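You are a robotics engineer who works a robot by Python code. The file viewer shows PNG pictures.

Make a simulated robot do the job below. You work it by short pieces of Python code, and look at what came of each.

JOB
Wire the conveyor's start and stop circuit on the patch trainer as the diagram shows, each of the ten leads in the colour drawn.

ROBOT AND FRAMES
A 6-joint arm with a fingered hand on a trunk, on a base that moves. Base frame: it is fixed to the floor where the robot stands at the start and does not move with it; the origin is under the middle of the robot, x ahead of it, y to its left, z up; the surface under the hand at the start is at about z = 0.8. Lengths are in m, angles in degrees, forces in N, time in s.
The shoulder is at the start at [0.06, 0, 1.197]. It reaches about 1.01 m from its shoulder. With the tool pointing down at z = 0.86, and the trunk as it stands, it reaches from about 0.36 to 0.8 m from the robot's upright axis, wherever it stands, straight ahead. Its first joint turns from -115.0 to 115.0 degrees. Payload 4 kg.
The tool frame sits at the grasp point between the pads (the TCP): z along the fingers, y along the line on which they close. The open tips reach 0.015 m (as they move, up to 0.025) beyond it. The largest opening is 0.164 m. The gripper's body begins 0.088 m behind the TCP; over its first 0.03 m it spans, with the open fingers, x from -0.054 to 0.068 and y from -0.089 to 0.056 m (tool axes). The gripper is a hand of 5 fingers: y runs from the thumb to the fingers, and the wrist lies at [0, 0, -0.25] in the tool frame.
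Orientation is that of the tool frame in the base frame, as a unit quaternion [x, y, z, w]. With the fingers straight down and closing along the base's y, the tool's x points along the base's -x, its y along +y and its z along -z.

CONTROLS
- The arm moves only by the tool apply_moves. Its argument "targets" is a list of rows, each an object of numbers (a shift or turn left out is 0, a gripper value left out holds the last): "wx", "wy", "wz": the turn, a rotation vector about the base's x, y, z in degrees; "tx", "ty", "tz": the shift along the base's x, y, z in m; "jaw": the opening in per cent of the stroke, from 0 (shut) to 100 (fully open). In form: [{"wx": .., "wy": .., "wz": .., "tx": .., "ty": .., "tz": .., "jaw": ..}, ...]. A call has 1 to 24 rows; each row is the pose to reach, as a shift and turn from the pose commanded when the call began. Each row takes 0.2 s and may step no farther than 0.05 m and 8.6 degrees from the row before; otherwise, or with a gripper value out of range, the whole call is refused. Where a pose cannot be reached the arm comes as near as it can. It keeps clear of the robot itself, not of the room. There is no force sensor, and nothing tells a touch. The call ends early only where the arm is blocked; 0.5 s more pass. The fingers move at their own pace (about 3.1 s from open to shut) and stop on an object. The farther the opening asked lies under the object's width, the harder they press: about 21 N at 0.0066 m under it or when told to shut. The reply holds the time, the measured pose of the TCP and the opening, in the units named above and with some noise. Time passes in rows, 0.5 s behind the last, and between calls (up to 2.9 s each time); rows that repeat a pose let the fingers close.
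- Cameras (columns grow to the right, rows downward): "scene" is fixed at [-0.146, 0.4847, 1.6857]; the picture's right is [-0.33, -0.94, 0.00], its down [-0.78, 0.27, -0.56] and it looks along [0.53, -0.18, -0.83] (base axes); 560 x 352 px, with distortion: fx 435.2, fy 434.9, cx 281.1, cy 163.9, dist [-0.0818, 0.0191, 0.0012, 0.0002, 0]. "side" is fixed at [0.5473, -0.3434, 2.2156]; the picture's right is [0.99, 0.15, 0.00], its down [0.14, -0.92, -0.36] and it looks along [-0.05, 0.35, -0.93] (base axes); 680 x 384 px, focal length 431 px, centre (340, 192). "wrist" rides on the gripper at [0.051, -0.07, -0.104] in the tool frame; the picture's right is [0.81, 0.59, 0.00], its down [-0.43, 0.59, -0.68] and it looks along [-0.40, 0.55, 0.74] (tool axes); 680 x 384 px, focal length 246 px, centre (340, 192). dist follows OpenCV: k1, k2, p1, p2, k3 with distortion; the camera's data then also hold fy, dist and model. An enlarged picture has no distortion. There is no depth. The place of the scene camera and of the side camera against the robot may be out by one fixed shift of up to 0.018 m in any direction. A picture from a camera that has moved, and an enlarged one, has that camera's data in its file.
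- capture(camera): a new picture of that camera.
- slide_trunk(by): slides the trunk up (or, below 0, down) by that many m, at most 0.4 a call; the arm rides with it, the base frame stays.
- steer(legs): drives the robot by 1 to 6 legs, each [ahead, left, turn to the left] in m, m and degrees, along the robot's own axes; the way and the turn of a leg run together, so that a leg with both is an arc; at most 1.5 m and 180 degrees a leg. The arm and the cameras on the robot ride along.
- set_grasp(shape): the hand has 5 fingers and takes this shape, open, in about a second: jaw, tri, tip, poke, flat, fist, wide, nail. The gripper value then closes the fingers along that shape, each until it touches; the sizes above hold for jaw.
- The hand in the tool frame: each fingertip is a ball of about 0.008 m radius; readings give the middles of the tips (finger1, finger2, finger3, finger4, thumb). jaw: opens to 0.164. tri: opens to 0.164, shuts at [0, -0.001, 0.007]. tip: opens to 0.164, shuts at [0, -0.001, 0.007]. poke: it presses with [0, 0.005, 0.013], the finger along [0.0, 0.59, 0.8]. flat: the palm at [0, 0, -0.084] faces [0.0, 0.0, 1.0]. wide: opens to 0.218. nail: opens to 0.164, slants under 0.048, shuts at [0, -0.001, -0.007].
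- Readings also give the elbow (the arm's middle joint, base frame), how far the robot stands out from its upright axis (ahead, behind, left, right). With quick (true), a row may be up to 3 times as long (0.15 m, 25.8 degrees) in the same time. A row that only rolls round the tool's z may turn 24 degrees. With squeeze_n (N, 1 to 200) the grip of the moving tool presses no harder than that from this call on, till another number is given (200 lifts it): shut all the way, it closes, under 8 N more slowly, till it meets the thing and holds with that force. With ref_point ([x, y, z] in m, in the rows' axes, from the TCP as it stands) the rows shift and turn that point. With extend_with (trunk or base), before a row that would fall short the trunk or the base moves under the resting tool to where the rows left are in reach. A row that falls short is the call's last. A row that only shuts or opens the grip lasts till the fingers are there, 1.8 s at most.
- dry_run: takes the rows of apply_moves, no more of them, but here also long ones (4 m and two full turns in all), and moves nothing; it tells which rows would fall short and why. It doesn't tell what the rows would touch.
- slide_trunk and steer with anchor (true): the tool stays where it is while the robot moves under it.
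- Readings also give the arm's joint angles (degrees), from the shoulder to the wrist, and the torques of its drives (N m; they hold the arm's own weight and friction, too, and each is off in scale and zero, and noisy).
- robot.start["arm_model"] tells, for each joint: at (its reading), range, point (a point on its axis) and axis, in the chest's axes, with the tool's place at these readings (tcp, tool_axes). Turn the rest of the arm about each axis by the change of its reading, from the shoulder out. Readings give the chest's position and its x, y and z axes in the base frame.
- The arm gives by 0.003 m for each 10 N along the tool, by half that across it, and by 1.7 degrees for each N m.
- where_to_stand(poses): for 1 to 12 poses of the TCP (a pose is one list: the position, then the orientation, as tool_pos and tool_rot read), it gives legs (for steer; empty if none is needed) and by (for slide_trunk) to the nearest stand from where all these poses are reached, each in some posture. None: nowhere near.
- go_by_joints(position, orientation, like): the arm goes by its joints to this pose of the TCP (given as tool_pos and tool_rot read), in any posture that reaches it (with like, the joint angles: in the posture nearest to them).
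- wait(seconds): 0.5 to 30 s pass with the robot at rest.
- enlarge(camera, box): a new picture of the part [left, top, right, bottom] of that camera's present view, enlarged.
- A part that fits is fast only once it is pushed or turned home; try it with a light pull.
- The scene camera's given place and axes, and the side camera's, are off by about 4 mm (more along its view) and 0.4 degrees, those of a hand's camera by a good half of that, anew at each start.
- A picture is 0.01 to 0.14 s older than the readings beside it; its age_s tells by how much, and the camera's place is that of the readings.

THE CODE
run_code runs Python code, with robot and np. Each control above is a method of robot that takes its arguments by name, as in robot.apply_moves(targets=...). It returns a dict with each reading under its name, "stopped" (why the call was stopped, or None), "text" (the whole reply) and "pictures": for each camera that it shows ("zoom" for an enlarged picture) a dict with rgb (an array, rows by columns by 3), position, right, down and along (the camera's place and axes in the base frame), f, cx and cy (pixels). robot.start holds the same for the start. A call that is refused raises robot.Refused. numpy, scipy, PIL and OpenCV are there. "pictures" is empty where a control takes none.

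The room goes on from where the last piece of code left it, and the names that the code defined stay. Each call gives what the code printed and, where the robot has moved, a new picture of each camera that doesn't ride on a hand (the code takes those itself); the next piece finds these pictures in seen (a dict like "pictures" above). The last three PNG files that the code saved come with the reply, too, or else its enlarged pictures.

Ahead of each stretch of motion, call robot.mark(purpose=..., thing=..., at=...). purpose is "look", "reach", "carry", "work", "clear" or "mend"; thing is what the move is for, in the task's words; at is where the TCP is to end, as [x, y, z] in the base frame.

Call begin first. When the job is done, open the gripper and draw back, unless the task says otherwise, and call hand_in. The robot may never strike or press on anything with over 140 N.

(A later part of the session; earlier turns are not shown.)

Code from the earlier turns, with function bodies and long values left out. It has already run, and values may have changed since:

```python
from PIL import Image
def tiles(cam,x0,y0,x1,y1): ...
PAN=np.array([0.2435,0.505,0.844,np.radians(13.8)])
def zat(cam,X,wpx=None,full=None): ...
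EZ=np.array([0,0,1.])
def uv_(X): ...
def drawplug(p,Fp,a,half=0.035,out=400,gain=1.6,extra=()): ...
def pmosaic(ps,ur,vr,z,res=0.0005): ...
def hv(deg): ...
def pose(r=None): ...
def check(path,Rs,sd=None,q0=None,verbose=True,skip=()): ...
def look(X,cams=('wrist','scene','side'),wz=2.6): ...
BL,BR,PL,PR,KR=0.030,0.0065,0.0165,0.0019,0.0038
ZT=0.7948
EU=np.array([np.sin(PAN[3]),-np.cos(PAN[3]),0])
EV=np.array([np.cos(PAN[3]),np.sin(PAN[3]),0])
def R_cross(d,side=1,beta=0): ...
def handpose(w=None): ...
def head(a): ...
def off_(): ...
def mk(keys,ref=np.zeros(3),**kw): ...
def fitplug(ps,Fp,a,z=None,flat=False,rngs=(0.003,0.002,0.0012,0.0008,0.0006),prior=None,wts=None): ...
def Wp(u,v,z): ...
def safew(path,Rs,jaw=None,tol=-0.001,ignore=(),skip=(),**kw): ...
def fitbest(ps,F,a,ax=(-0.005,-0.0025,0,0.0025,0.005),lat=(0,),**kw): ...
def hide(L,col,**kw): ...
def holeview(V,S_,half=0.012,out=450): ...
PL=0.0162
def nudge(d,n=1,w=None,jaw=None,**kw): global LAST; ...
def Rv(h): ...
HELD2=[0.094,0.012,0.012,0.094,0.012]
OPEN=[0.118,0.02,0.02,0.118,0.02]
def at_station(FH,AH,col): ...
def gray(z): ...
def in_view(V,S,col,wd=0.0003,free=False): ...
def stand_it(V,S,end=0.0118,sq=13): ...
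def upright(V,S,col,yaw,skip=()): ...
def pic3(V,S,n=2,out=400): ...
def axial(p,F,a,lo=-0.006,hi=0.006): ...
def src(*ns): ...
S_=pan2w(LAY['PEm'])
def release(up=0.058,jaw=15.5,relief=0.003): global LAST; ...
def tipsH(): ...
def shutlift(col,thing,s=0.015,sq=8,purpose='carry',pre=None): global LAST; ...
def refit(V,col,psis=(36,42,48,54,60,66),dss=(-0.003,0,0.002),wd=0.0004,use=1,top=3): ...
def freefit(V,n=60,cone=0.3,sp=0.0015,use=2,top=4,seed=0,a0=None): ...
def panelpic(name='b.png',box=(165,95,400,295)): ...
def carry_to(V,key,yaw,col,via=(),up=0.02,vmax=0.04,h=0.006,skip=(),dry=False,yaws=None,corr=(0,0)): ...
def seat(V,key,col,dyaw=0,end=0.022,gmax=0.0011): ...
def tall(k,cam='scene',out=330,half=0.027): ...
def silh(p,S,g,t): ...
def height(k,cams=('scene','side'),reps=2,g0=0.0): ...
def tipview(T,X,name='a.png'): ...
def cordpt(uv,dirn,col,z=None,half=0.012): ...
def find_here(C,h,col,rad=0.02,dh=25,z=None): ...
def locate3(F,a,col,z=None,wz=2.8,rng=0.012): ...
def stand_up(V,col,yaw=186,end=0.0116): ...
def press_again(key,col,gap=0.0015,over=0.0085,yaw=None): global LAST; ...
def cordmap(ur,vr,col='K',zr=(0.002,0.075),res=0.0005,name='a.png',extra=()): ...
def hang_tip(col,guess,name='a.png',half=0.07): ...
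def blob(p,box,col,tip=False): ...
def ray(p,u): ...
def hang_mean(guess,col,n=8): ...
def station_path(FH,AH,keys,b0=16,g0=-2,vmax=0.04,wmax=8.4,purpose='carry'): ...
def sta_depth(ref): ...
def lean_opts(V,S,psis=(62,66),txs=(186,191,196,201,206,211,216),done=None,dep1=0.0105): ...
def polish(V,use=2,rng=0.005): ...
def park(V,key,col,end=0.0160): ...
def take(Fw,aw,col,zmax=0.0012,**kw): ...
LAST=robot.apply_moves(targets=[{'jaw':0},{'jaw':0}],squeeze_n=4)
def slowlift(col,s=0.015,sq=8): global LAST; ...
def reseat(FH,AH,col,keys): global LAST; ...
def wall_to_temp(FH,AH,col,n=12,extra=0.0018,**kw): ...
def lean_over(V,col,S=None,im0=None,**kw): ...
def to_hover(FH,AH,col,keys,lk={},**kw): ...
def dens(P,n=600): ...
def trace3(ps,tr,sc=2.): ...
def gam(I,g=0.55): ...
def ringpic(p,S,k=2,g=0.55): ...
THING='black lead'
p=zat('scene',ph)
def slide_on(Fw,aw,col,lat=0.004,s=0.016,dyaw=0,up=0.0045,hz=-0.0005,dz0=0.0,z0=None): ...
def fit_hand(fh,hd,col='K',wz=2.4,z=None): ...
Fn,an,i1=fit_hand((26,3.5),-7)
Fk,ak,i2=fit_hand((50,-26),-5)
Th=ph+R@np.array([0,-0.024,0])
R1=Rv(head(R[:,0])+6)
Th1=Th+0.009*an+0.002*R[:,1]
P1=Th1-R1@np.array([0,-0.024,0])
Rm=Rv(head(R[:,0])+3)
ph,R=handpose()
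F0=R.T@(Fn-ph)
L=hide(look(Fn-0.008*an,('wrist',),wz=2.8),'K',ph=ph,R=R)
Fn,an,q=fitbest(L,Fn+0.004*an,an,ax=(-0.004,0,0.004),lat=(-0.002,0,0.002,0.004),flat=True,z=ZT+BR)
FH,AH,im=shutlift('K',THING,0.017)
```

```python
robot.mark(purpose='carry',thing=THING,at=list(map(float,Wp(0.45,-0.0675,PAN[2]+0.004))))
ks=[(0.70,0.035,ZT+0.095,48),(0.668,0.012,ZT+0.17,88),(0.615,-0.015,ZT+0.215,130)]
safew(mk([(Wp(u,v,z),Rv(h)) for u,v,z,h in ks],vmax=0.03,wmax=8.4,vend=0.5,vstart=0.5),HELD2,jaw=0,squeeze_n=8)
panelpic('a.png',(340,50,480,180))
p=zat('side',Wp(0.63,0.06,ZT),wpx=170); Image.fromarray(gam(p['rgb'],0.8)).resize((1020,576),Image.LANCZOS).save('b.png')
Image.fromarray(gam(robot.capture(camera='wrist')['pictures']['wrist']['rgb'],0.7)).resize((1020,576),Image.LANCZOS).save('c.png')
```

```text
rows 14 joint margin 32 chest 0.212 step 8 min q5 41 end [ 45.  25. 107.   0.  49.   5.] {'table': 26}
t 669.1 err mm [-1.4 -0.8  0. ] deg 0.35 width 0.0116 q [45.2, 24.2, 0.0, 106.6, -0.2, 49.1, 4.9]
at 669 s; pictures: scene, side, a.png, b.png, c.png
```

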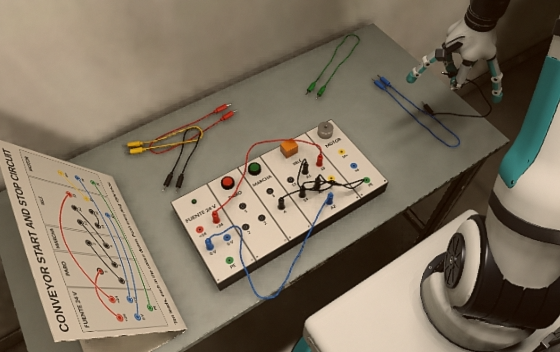

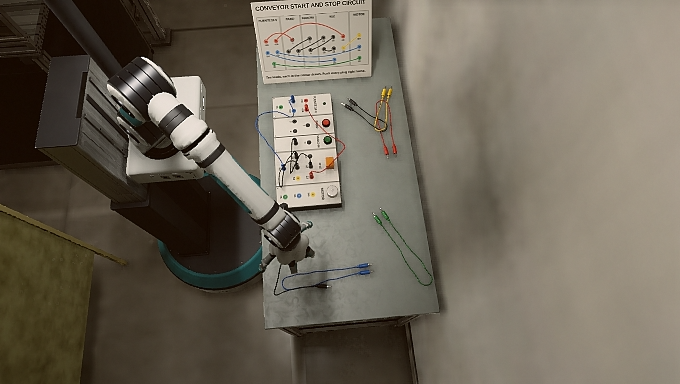

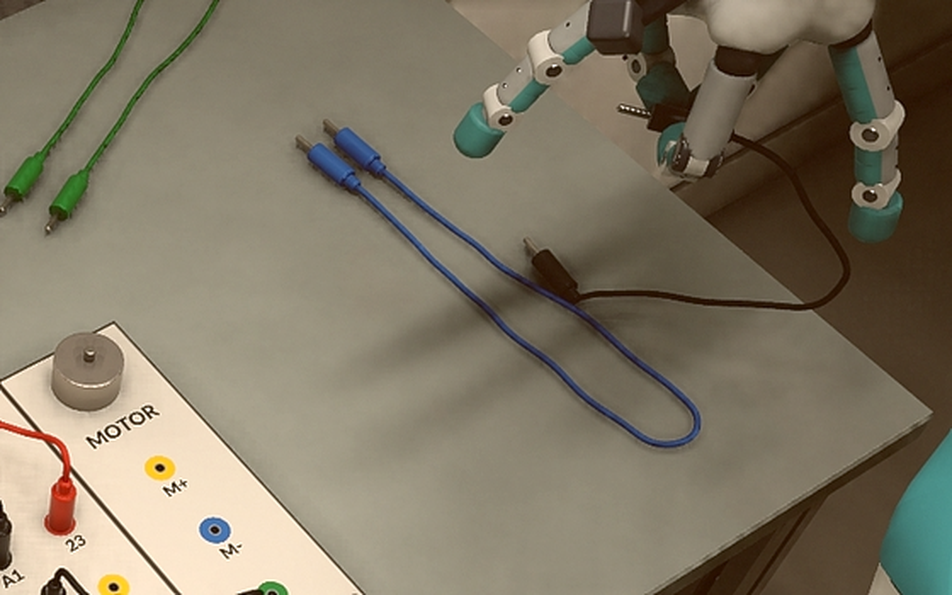

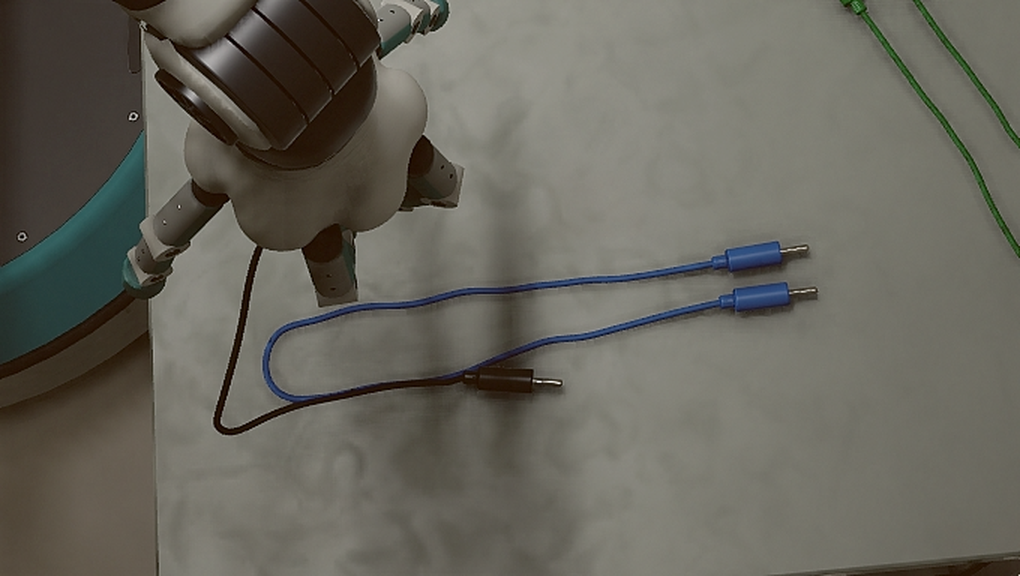

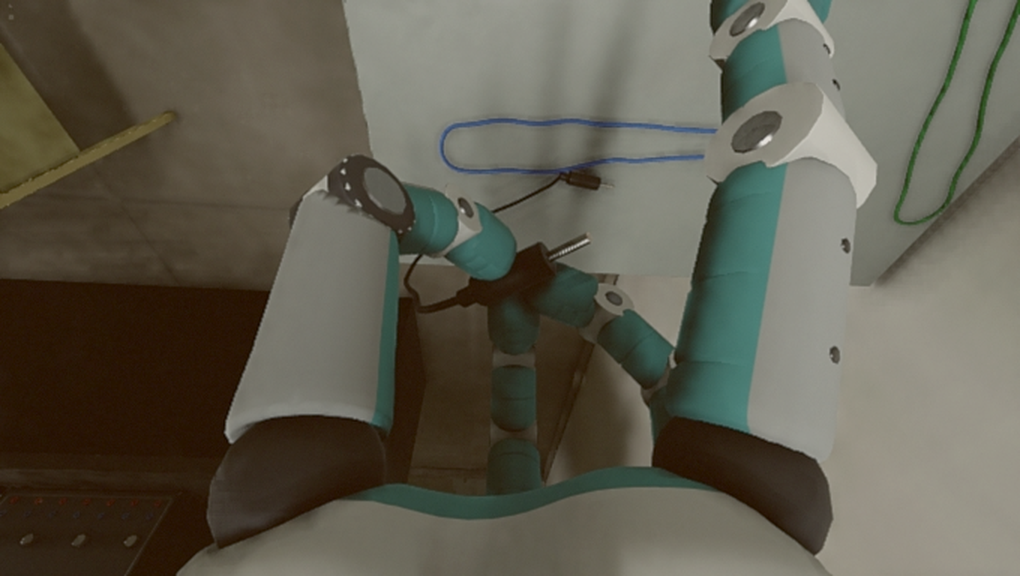

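```python
import types
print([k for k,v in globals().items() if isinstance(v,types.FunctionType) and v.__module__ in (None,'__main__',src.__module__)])
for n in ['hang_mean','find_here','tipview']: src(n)
Image.fromarray(pmosaic(tiles('side',270,200,445,330),(0.38,0.80),(-0.14,0.42),ZT+0.004,0.0006)).save('a.png')
```

```text
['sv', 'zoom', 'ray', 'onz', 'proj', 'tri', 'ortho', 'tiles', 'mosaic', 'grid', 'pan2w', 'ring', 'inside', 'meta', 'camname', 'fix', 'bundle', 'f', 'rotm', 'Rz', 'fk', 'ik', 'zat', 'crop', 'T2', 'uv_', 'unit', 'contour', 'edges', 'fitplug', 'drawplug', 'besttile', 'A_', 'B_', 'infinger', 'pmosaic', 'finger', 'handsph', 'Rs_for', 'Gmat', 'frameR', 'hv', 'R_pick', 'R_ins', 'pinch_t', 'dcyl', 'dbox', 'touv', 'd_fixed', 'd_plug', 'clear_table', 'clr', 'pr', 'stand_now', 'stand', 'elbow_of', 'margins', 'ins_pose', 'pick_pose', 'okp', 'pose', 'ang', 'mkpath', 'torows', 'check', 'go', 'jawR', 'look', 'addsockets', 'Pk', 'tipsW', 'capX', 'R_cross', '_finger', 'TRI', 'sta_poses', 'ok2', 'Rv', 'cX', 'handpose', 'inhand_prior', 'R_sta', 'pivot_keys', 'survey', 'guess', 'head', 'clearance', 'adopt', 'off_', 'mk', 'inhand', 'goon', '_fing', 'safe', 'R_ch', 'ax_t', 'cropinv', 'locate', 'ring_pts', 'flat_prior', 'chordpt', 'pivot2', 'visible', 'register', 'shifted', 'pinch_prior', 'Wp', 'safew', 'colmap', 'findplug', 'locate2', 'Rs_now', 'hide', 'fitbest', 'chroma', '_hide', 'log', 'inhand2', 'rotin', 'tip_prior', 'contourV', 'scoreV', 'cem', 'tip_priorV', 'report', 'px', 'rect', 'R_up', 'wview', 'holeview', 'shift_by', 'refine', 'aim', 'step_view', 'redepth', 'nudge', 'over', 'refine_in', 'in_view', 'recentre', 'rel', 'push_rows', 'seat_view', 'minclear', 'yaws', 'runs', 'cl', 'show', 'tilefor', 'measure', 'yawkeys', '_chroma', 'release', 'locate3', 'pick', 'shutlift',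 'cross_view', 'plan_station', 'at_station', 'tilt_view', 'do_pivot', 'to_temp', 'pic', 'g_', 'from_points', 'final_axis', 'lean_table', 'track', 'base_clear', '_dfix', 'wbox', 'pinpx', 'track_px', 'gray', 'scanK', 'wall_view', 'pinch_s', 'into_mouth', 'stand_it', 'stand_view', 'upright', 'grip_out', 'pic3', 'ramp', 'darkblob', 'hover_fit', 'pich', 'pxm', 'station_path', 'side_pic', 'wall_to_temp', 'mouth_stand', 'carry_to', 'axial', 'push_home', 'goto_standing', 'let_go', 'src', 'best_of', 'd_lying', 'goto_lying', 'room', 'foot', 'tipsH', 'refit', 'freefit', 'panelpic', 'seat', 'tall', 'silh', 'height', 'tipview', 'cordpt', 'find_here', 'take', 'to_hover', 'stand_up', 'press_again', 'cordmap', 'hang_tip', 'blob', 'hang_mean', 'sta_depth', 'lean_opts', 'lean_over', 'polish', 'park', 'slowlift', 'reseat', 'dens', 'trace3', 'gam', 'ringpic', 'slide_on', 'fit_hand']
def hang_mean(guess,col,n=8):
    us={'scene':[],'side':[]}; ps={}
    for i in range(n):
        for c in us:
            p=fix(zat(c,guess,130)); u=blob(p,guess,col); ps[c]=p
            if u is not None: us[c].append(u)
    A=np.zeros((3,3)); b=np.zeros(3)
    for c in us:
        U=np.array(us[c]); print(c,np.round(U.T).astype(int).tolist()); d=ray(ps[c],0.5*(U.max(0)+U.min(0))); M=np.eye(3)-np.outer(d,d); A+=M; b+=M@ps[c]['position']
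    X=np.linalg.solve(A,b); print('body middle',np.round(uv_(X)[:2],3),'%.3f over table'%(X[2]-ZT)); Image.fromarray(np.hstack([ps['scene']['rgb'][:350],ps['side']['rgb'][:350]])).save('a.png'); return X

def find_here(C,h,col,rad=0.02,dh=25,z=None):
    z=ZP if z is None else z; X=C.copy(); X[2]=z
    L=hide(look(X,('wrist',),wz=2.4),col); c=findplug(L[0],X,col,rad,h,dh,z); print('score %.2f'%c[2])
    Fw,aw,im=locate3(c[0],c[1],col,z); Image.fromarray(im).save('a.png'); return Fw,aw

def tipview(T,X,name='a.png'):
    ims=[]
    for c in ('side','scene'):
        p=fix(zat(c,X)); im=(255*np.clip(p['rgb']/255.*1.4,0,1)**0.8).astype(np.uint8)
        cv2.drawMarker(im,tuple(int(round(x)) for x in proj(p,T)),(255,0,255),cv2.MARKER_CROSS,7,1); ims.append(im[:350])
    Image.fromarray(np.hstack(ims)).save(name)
at 669 s; pictures: a.png
```

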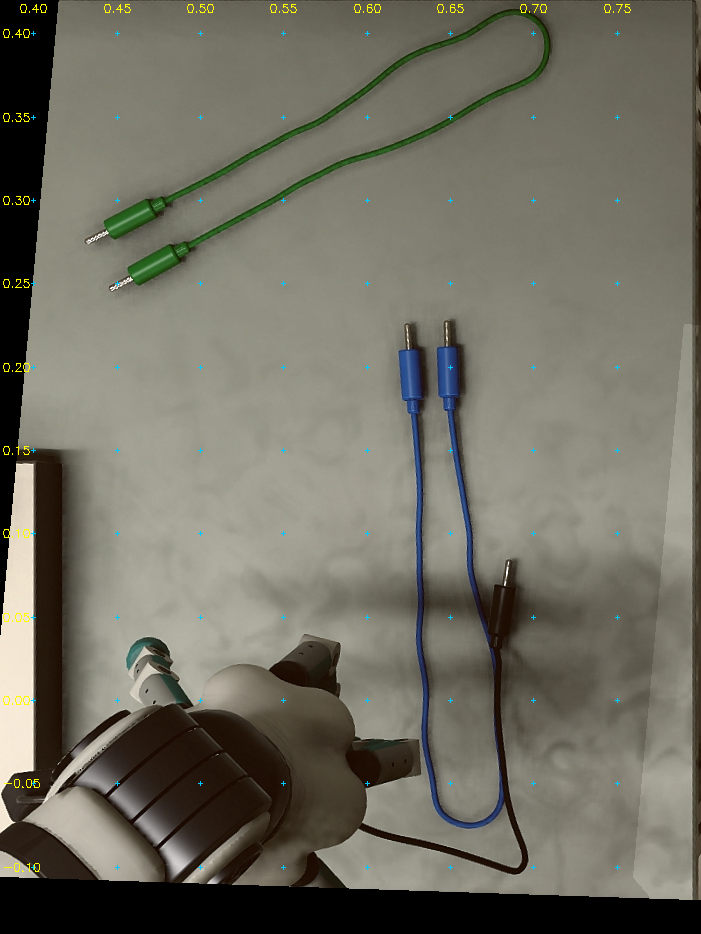

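```python
def cyc(t): return t-np.sin(2*np.pi*t)/(2*np.pi)
def wpath(pts):
    o=off_(); return [(Wp(u,v,ZT+z)-o,Rv(h)) for u,v,z,h in pts]
c0=uv_(handpose()[0]); P0=np.array([c0[0],c0[1],c0[2]-ZT,130.]); P1=np.array([0.645,0.095,0.345,122.]); P2=np.array([0.552,0.235,0.385,110.])
pts=[]
for i in range(1,19):
    t=i*0.2; s1=cyc(min(1,t/1.6)); s2=cyc(np.clip((t-1.2)/2.4,0,1)); sz=cyc(np.clip((t-0.9)/1.0,0,1))
    P=P0+(P1-P0)*s1+(P2-P1)*np.array([s2,s2,sz,s2]); pts.append(P)
print(np.round(pts,3)); c=check([(a+off_(),b) for a,b in wpath(pts)],HELD2); print(np.round(c['Qs'][::3]))
```

```text
[[  0.615  -0.015   0.218 129.9  ]
 [  0.617  -0.006   0.228 129.273]
 [  0.622   0.013   0.25  127.9  ]
 [  0.63    0.039   0.281 126.   ]
 [  0.637   0.066   0.312 124.1  ]
 [  0.642   0.085   0.339 122.727]
 [  0.644   0.094   0.363 122.055]
 [  0.642   0.099   0.379 121.654]
 [  0.637   0.108   0.385 120.91 ]
 [  0.627   0.122   0.385 119.654]
 [  0.614   0.142   0.385 117.955]
 [  0.598   0.165   0.385 116.   ]
 [  0.583   0.188   0.385 114.045]
 [  0.57    0.208   0.385 112.346]
 [  0.56    0.222   0.385 111.09 ]
 [  0.555   0.231   0.385 110.346]
 [  0.552   0.234   0.385 110.045]
 [  0.552   0.235   0.385 110.   ]]
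rows 18 joint margin -5 chest 0.213 step 8 min q5 49 end [26. 45. 49. -0. 86. 44.] {}
[[ 45.  25. 106.   0.  49.   5.]
 [ 42.  26.  93.   0.  60.  12.]
 [ 40.  31.  75.   0.  75.  18.]
 [ 37.  32.  69.   0.  79.  23.]
 [ 30.  38.  59.   0.  82.  35.]
 [ 26.  44.  50.  -0.  86.  43.]]
at 669 s; pictures: none, as the robot has not moved
```

```python
def wpath(pts):
    o=off_(); return [(Wp(p[0],p[1],ZT+p[2])-o,R_cross(hv(p[3]),1,p[4] if len(p)>4 else 0)) for p in pts]
pts=[np.r_[p,-15*cyc(min(1,(i+1)/10))] for i,p in enumerate(pts)]
robot.mark(purpose='carry',thing=THING+': bring the loose end over the blue lead to free table',at=list(map(float,Wp(0.552,0.235,ZT+0.385))))
if safew(wpath(pts),HELD2,jaw=0,squeeze_n=8):
    ph,R=handpose(); X=hang_mean(Wp(0.56,0.2,ZT+0.06),'K')
    panelpic('b.png',(300,0,480,150))
```

```text
rows 18 joint margin 9 chest 0.213 step 7 min q5 49 end [30. 35. 66. 12. 70. 36.] {}
t 673.3 err mm [ 1.9 -1.   0. ] deg 0.09 width 0.0115 q [30.5, 34.9, 0.0, 65.5, 12.3, 70.3, 36.0]
scene [[298, 296, 306, 306, 306, 306, 306, 306], [185, 192, 192, 194, 194, 194, 192, 193]]
side [[419, 418, 418, 419, 418, 419, 419, 419], [68, 68, 69, 69, 69, 69, 68, 70]]
body middle [0.523 0.21 ] 0.097 over table
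at 676 s; pictures: scene, side, a.png, b.png
```

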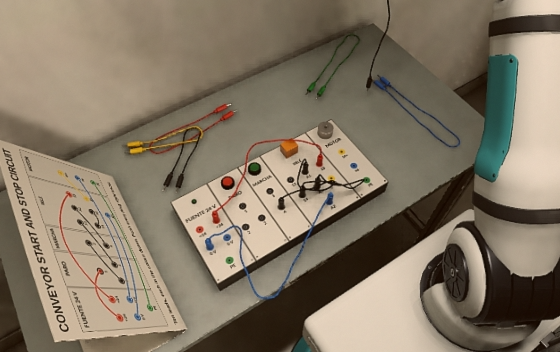

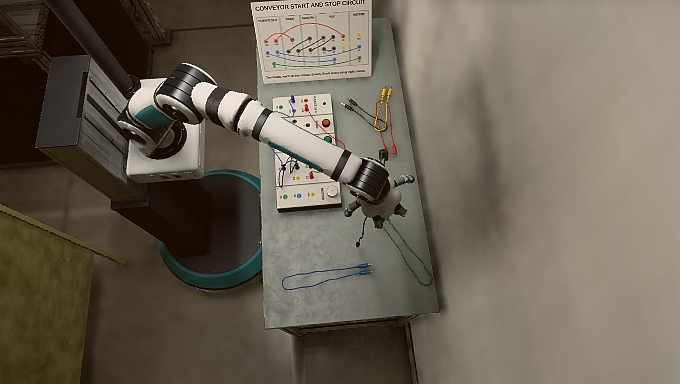

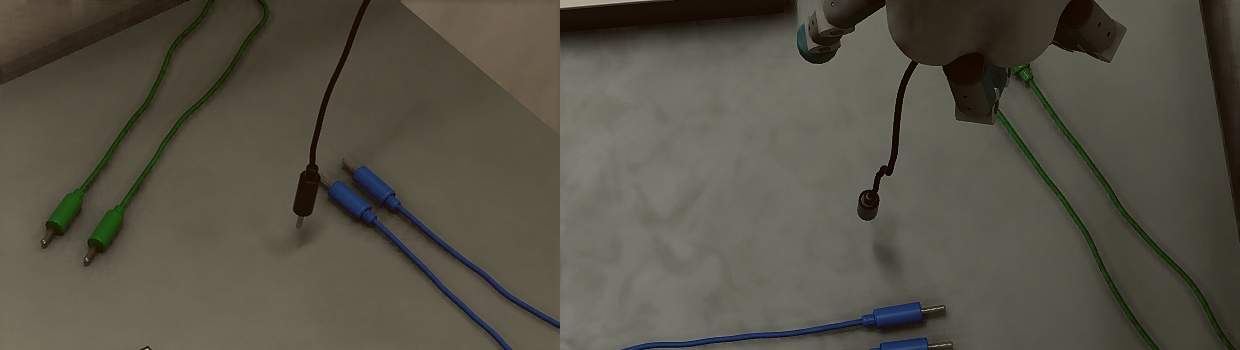

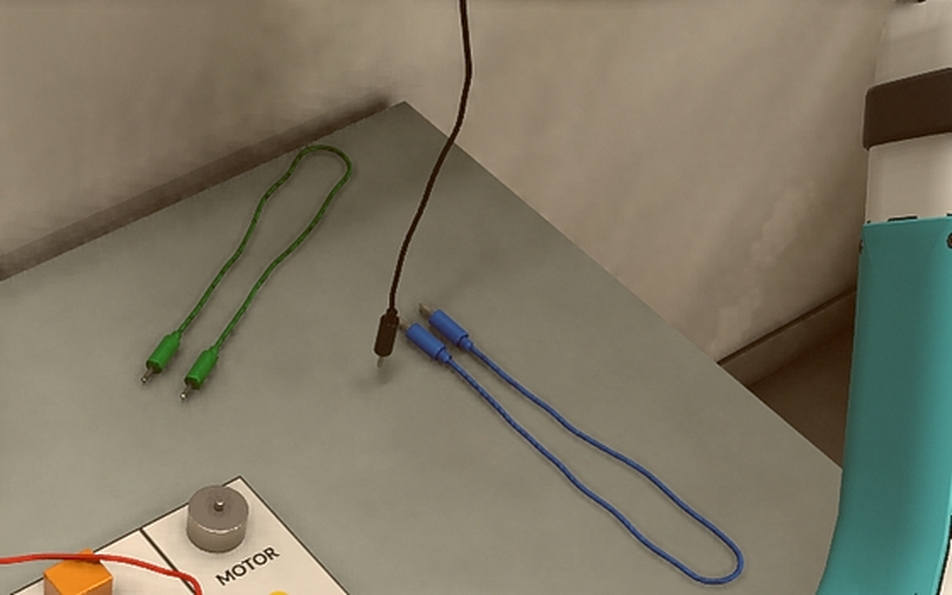

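```python
keys=[(0.54,0.205,ZT+0.355,108,-13),(0.505,0.13,ZT+0.30,108,-9),(0.49,0.05,ZT+0.225,120,-4),(0.505,-0.025,ZT+0.15,150,3),(0.515,-0.06,0.895,178,10)]
path,K,ref=station_path(FH,AH,keys)
if safew(path,HELD2,jaw=0,squeeze_n=8):
    F2,A2,im,x=at_station(FH,AH,'K'); Image.fromarray(im).save('a.png')
    panelpic('b.png',(290,50,470,210))
```

```text
rows 19 joint margin 9 chest 0.110 step 31 min q5 12 end [ 24.  33. 138. -87.  14.  62.] {'panel': 6, 'table': 2}
t 680.0 err mm [-0.3  1.2 -0.5] deg 0.31 width 0.0115 q [24.3, 32.7, 0.0, 137.9, -86.7, 13.4, 61.2]
front [16.3 -0.9 -6.7] axis [ 0.997  0.003 -0.083] psi -5 (34, 34) ['T s=16.8 d=13.0', 'f2 s=8.9 d=12.3', 'f3 s=22.5 d=12.2'] off chord 2.9 | tip [ 0.4198 -0.0692] -8.5 over panel tilt 79.0
no sockets seen
tip [ 0.4198 -0.0692] 8.5 under the top
at 680 s; pictures: scene, side, a.png, b.png
```

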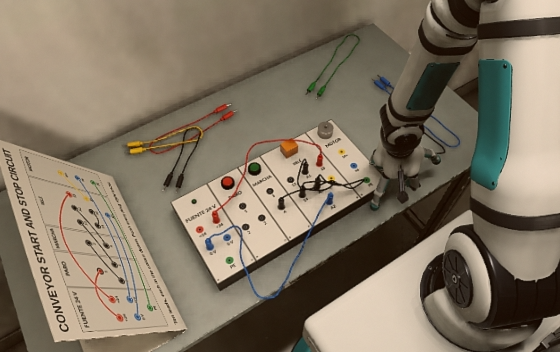

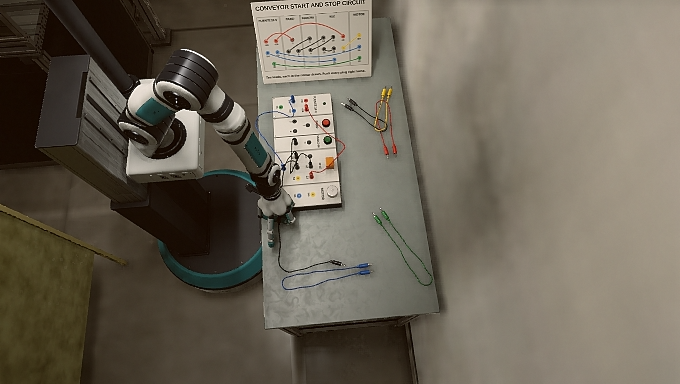

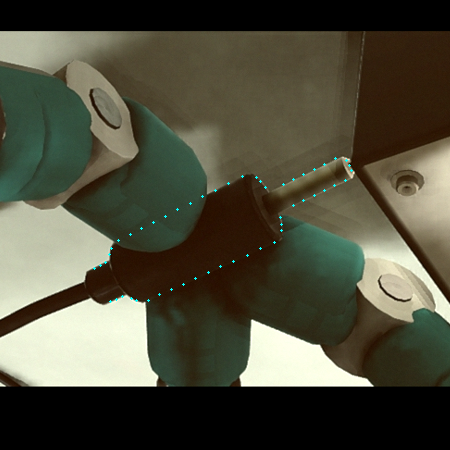

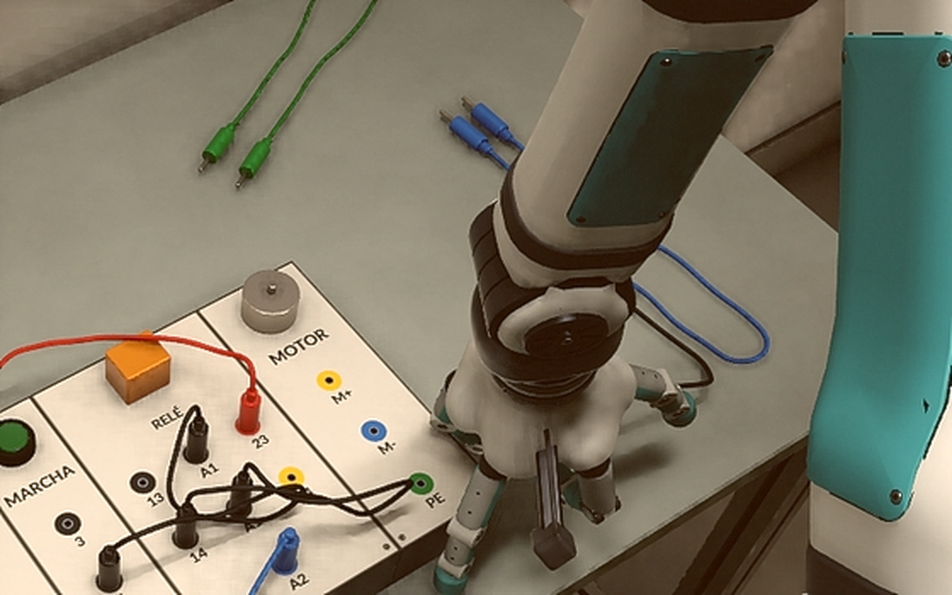

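```python
V=wall_to_temp(F2,A2,'K'); print(V.get('hover'))
Image.fromarray(gam(robot.capture(camera='wrist')['pictures']['wrist']['rgb'],0.7)).resize((1020,576),Image.LANCZOS).save('b.png')
```

```text
rows 9 joint margin 9 chest 0.114 step 11 min q5 11 end [ 27.  29. 137. -25.  12.  -2.] {'panel': 0, 'table': 0}
t 682.5 err mm [1.3 1.4 0.3] deg 0.36 width 0.009 q [26.7, 27.9, 0.0, 136.9, -24.8, 12.6, -2.5]
wrist tied to ['PEm', '24'] shift [-1.2 -0.2 -0.3] [ 0.03  0.   -0.04] rms 0.2
front [7.8 0.2 8.8] axis [0.723 0.082 0.685] psi 43 (27, 28) ['T s=17.7 d=13.4', 'f2 s=13.2 d=14.9', 'f3 s=22.4 d=11.3'] off chord 3.4 | tip [ 0.416  -0.0649] -7.0 over panel tilt 40.5
5.6 psi 62 tool x 194 jm 3 {'panel': 6, 'table': 7}
5.0 psi 62 tool x 197 jm 2 {'panel': 8, 'table': 7}
rows 9 joint margin 3 chest 0.104 step 25 min q5 13 end [  2.  28. 144. -92.  28.  74.] {'panel': 8, 'table': 22}
t 686.6 err mm [-2.3 -2.1 -1.1] deg 0.21 width 0.0095 q [1.9, 27.3, 0.0, 144.4, -90.7, 28.3, 72.6]
wrist tied to ['PEm', '13'] shift [-1.  -0.1  0.6] [ 0.09 -0.02 -0.05] rms 0.2
front [7.9 0.6 9. ] axis [0.725 0.09  0.683] psi 43 (39, 39) ['T s=19.4 d=14.0', 'f2 s=13.4 d=14.9', 'f3 s=21.3 d=12.3'] off chord 4.6 | tip [ 0.3718 -0.0545] 6.0 over panel tilt 17.9
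front [ 8.4 -0.1  8.1] axis [0.74  0.076 0.669] psi 42 ((53, 59), 'axial 0.0 (8.0)') ['T s=18.8 d=13.4', 'f2 s=12.9 d=14.6', 'f3 s=21.1 d=12.5'] off chord 4.1 | tip [ 0.3709 -0.0555] 6.6 over panel tilt 18.8
True
at 688 s; pictures: scene, side, a.png, b.png
```

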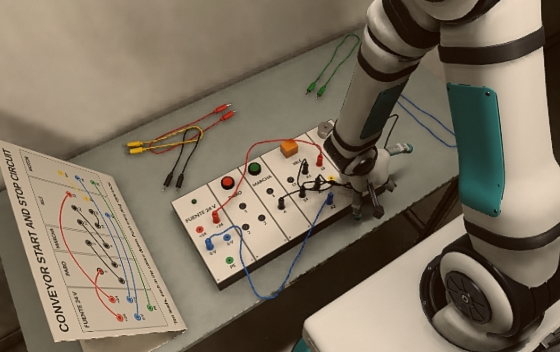

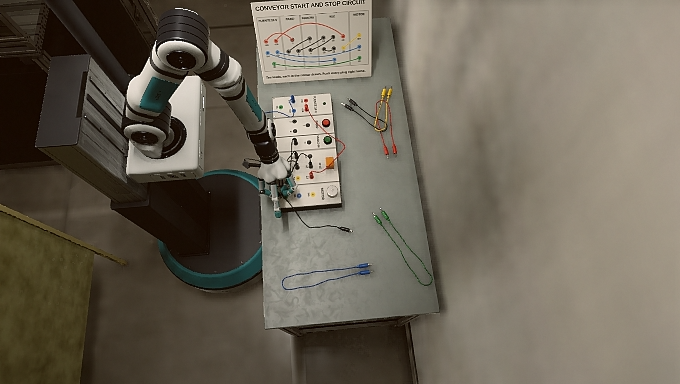

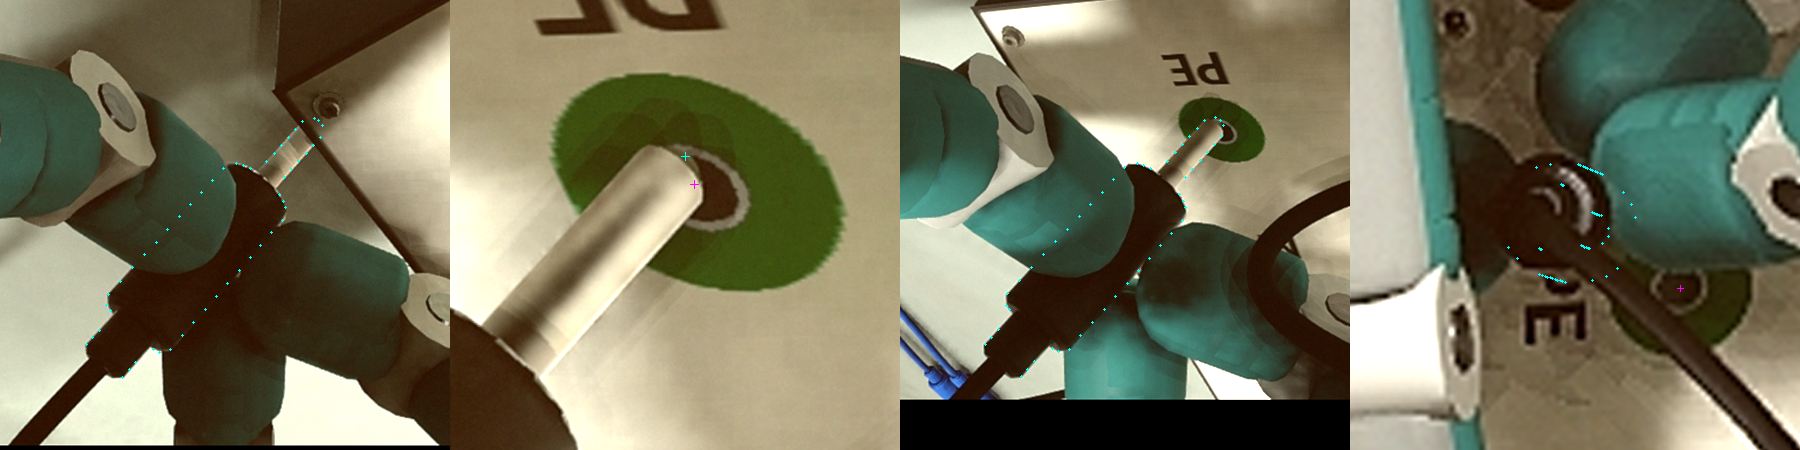

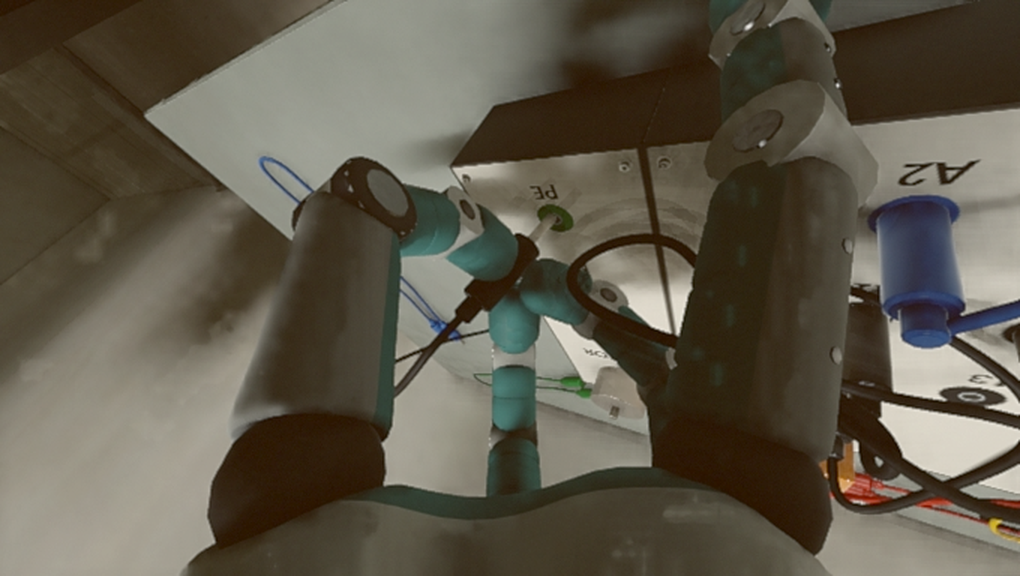

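```python
V,ok=stand_up(V,'K'); print(ok)
Image.fromarray(gam(robot.capture(camera='wrist')['pictures']['wrist']['rgb'],0.7)).resize((1020,576),Image.LANCZOS).save('c.png')
```

```text
t 688.7 width 0.0096 
wrist tied to ['PEm'] shift [-0.4 -0.8 -0.1] [-0.01  0.01 -0.01] rms 0.0
front [8.4 0.  8.4] axis [0.748 0.068 0.66 ] psi 41 (34, 35) ['T s=17.3 d=13.6', 'f2 s=12.8 d=15.3', 'f3 s=21.4 d=12.3'] off chord 4.1 | tip [ 0.376  -0.0472] -1.0 over panel tilt 19.5
look first
False
at 689 s; pictures: scene, side, a.png, c.png
```

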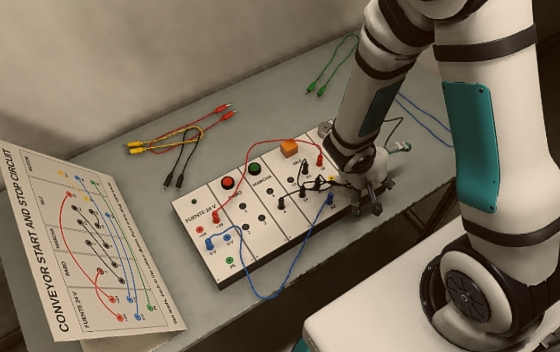

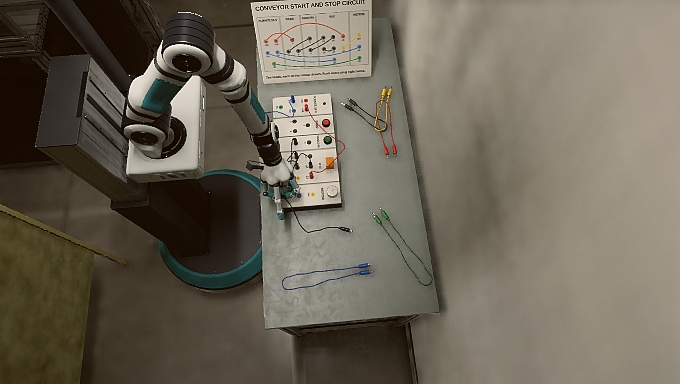

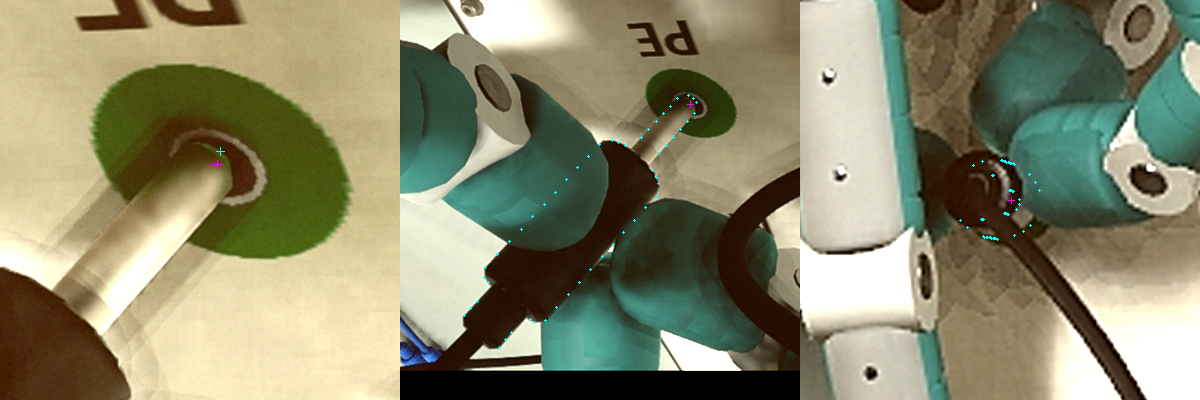

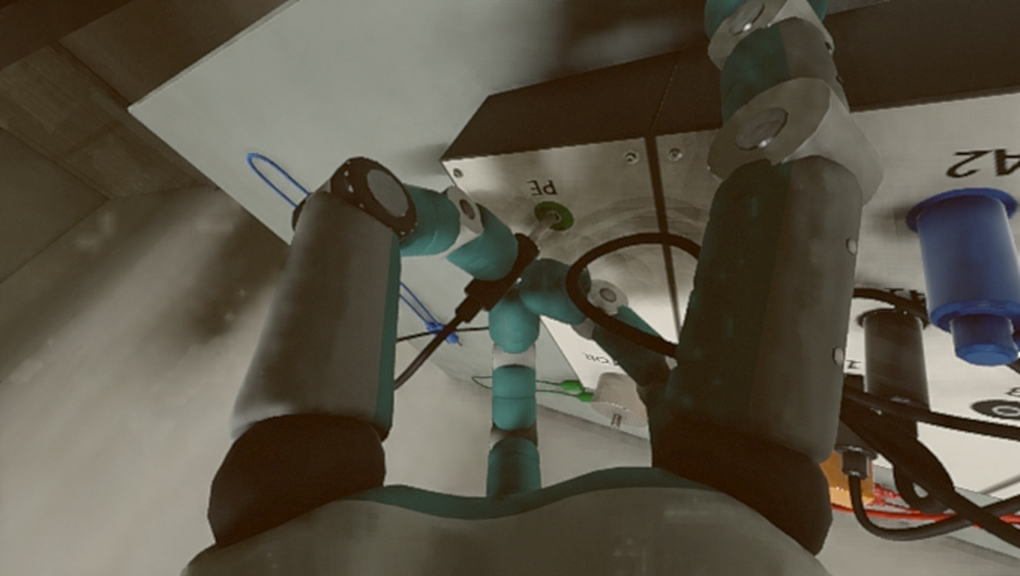

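```python
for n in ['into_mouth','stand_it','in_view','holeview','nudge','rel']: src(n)
Image.fromarray(gam(zat('wrist',S_,60)['rgb'],0.7)).resize((1360,768),Image.LANCZOS).save('a.png')
print(np.round(uv_(V['cam'])-uv_(S_),3), np.round([V['a']@EU,V['a']@EV,V['a'][2]],3))
```

```text
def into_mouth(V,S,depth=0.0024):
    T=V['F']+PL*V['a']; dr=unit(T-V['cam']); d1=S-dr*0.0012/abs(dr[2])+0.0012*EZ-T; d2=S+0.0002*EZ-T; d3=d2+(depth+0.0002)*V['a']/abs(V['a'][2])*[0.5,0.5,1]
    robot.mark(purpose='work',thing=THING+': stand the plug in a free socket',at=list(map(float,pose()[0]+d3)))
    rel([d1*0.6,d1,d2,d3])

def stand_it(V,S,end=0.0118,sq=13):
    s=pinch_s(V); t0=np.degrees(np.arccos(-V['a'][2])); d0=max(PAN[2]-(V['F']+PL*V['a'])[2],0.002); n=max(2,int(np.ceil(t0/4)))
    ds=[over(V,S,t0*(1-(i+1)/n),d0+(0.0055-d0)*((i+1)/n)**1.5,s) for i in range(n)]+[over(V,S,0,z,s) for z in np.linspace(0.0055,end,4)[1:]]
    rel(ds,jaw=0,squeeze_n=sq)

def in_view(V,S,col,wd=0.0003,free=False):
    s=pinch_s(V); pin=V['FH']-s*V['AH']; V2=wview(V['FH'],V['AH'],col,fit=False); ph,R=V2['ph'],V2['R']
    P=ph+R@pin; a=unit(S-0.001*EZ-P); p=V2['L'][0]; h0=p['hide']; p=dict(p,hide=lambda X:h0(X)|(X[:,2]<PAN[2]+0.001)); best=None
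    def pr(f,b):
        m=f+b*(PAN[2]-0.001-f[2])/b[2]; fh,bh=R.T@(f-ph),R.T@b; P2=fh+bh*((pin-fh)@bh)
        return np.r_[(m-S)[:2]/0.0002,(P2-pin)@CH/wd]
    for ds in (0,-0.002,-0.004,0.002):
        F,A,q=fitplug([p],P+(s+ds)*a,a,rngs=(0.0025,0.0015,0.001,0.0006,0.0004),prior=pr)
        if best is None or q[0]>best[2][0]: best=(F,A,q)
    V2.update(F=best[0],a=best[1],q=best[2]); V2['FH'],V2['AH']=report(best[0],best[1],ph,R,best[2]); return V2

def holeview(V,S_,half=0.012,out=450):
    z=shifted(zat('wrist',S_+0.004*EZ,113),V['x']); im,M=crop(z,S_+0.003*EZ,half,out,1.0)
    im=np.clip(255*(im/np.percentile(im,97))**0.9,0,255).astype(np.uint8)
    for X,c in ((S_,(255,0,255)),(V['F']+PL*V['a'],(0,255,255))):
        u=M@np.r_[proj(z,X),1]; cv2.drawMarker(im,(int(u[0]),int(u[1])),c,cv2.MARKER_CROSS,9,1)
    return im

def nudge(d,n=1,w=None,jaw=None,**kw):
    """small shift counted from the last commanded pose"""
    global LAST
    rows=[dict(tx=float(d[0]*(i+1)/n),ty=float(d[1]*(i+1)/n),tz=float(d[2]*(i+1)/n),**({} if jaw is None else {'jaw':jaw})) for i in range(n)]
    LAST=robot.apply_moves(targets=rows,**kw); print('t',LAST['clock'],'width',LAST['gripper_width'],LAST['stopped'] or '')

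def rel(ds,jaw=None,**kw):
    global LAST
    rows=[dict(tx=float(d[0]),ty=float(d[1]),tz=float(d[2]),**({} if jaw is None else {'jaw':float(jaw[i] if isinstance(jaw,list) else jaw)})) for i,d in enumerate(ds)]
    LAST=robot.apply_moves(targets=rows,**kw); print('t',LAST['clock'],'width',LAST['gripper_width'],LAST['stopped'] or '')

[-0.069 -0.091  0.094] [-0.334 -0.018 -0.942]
at 689 s; pictures: a.png
```

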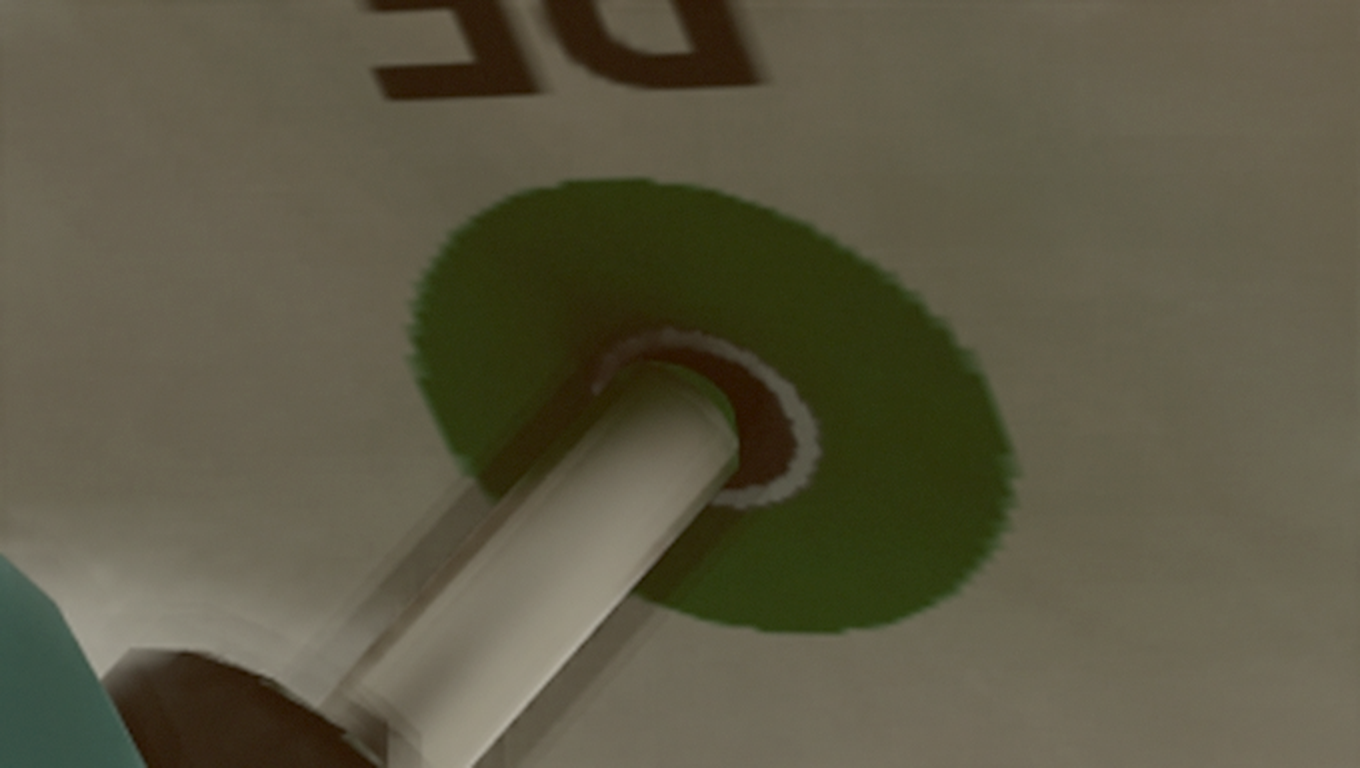

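```python
def go_on_stand(V,col,S=None,end=0.0116,yaw=186,more=0.0022):
    S=S_ if S is None else S; A0=V['AH']
    if more: nudge(more*V['a']/abs(V['a'][2])*[0.7,0.7,1],1); V=in_view(V,S,col)
    im1=holeview(V,S,out=400); dep=PAN[2]-(V['F']+PL*V['a'])[2]; Image.fromarray(np.hstack([im1,pic3(V,S)])).save('a.png')
    if V['q'][0]<16 or dep<0.0016 or np.degrees(np.arccos(min(1,A0@V['AH'])))>6: print('look first'); return V,False
    stand_it(V,S,end); V=in_view(V,S,col); im=np.hstack([im1,pic3(V,S,1)]); Image.fromarray(im).save('b.png'); dep=PAN[2]-(V['F']+PL*V['a'])[2]
    if V['q'][0]<13 or dep<0.0078: print('look first'); return V,False
    V2=upright(V,S,col,yaw)
    if V2 is None: return V,False
    Image.fromarray(pic3(V2,S,3)).save('a.png'); return V2,True
V,ok=go_on_stand(V,'K'); print(ok)
Image.fromarray(gam(robot.capture(camera='wrist')['pictures']['wrist']['rgb'],0.7)).resize((1020,576),Image.LANCZOS).save('c.png')
```

```text
t 689.4 width 0.0095 
wrist tied to ['PEm'] shift [-0.4 -0.2 -0.3] [-0.    0.01 -0.  ] rms 0.0
front [ 8.5 -0.   8. ] axis [0.776 0.061 0.628] psi 39 (29, 30) ['T s=17.6 d=14.1', 'f2 s=13.0 d=14.5', 'f3 s=21.7 d=11.3'] off chord 4.2 | tip [ 0.3748 -0.0472] -3.8 over panel tilt 21.7
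t 691.9 width 0.0081 
wrist tied to ['PEm', '13'] shift [-0.1  0.1  0.2] [-0.   -0.    0.01] rms 0.0
front [ 2.9 -0.2 11.9] axis [0.438 0.031 0.899] psi 64 (23, 24) ['T s=18.3 d=12.3', 'f2 s=18.7 d=13.7', 'f3 s=21.0 d=12.5'] off chord 2.2 | tip [ 0.3765 -0.0467] -9.6 over panel tilt 3.9
rows 8 joint margin 5 chest 0.117 step 29 min q5 14 end [ 21.  27. 136.   0.  17. -27.] {'panel': 7, 'table': 10, 'A1l': 25}
t 694.9 err mm [-0.8 -0.1 -2.9] deg 0.23 width 0.0246 q [21.1, 26.8, 0.0, 135.8, 1.0, 17.4, -28.2]
wrist tied to ['24', 'M+'] shift [-1.7 -0.7 -0.1] [-0.01  0.01 -0.02] rms 0.1
front [ 0.2  0.2 15.2] axis [ 0.005 -0.009  1.   ] psi 89 (19, 23) ['T s=21.9 d=22.1', 'f2 s=22.5 d=19.8', 'f3 s=22.3 d=20.1'] off chord -7.3 | tip [ 0.3761 -0.0473] -8.6 over panel tilt 0.6
True
at 695 s; pictures: scene, side, b.png, a.png, c.png
```

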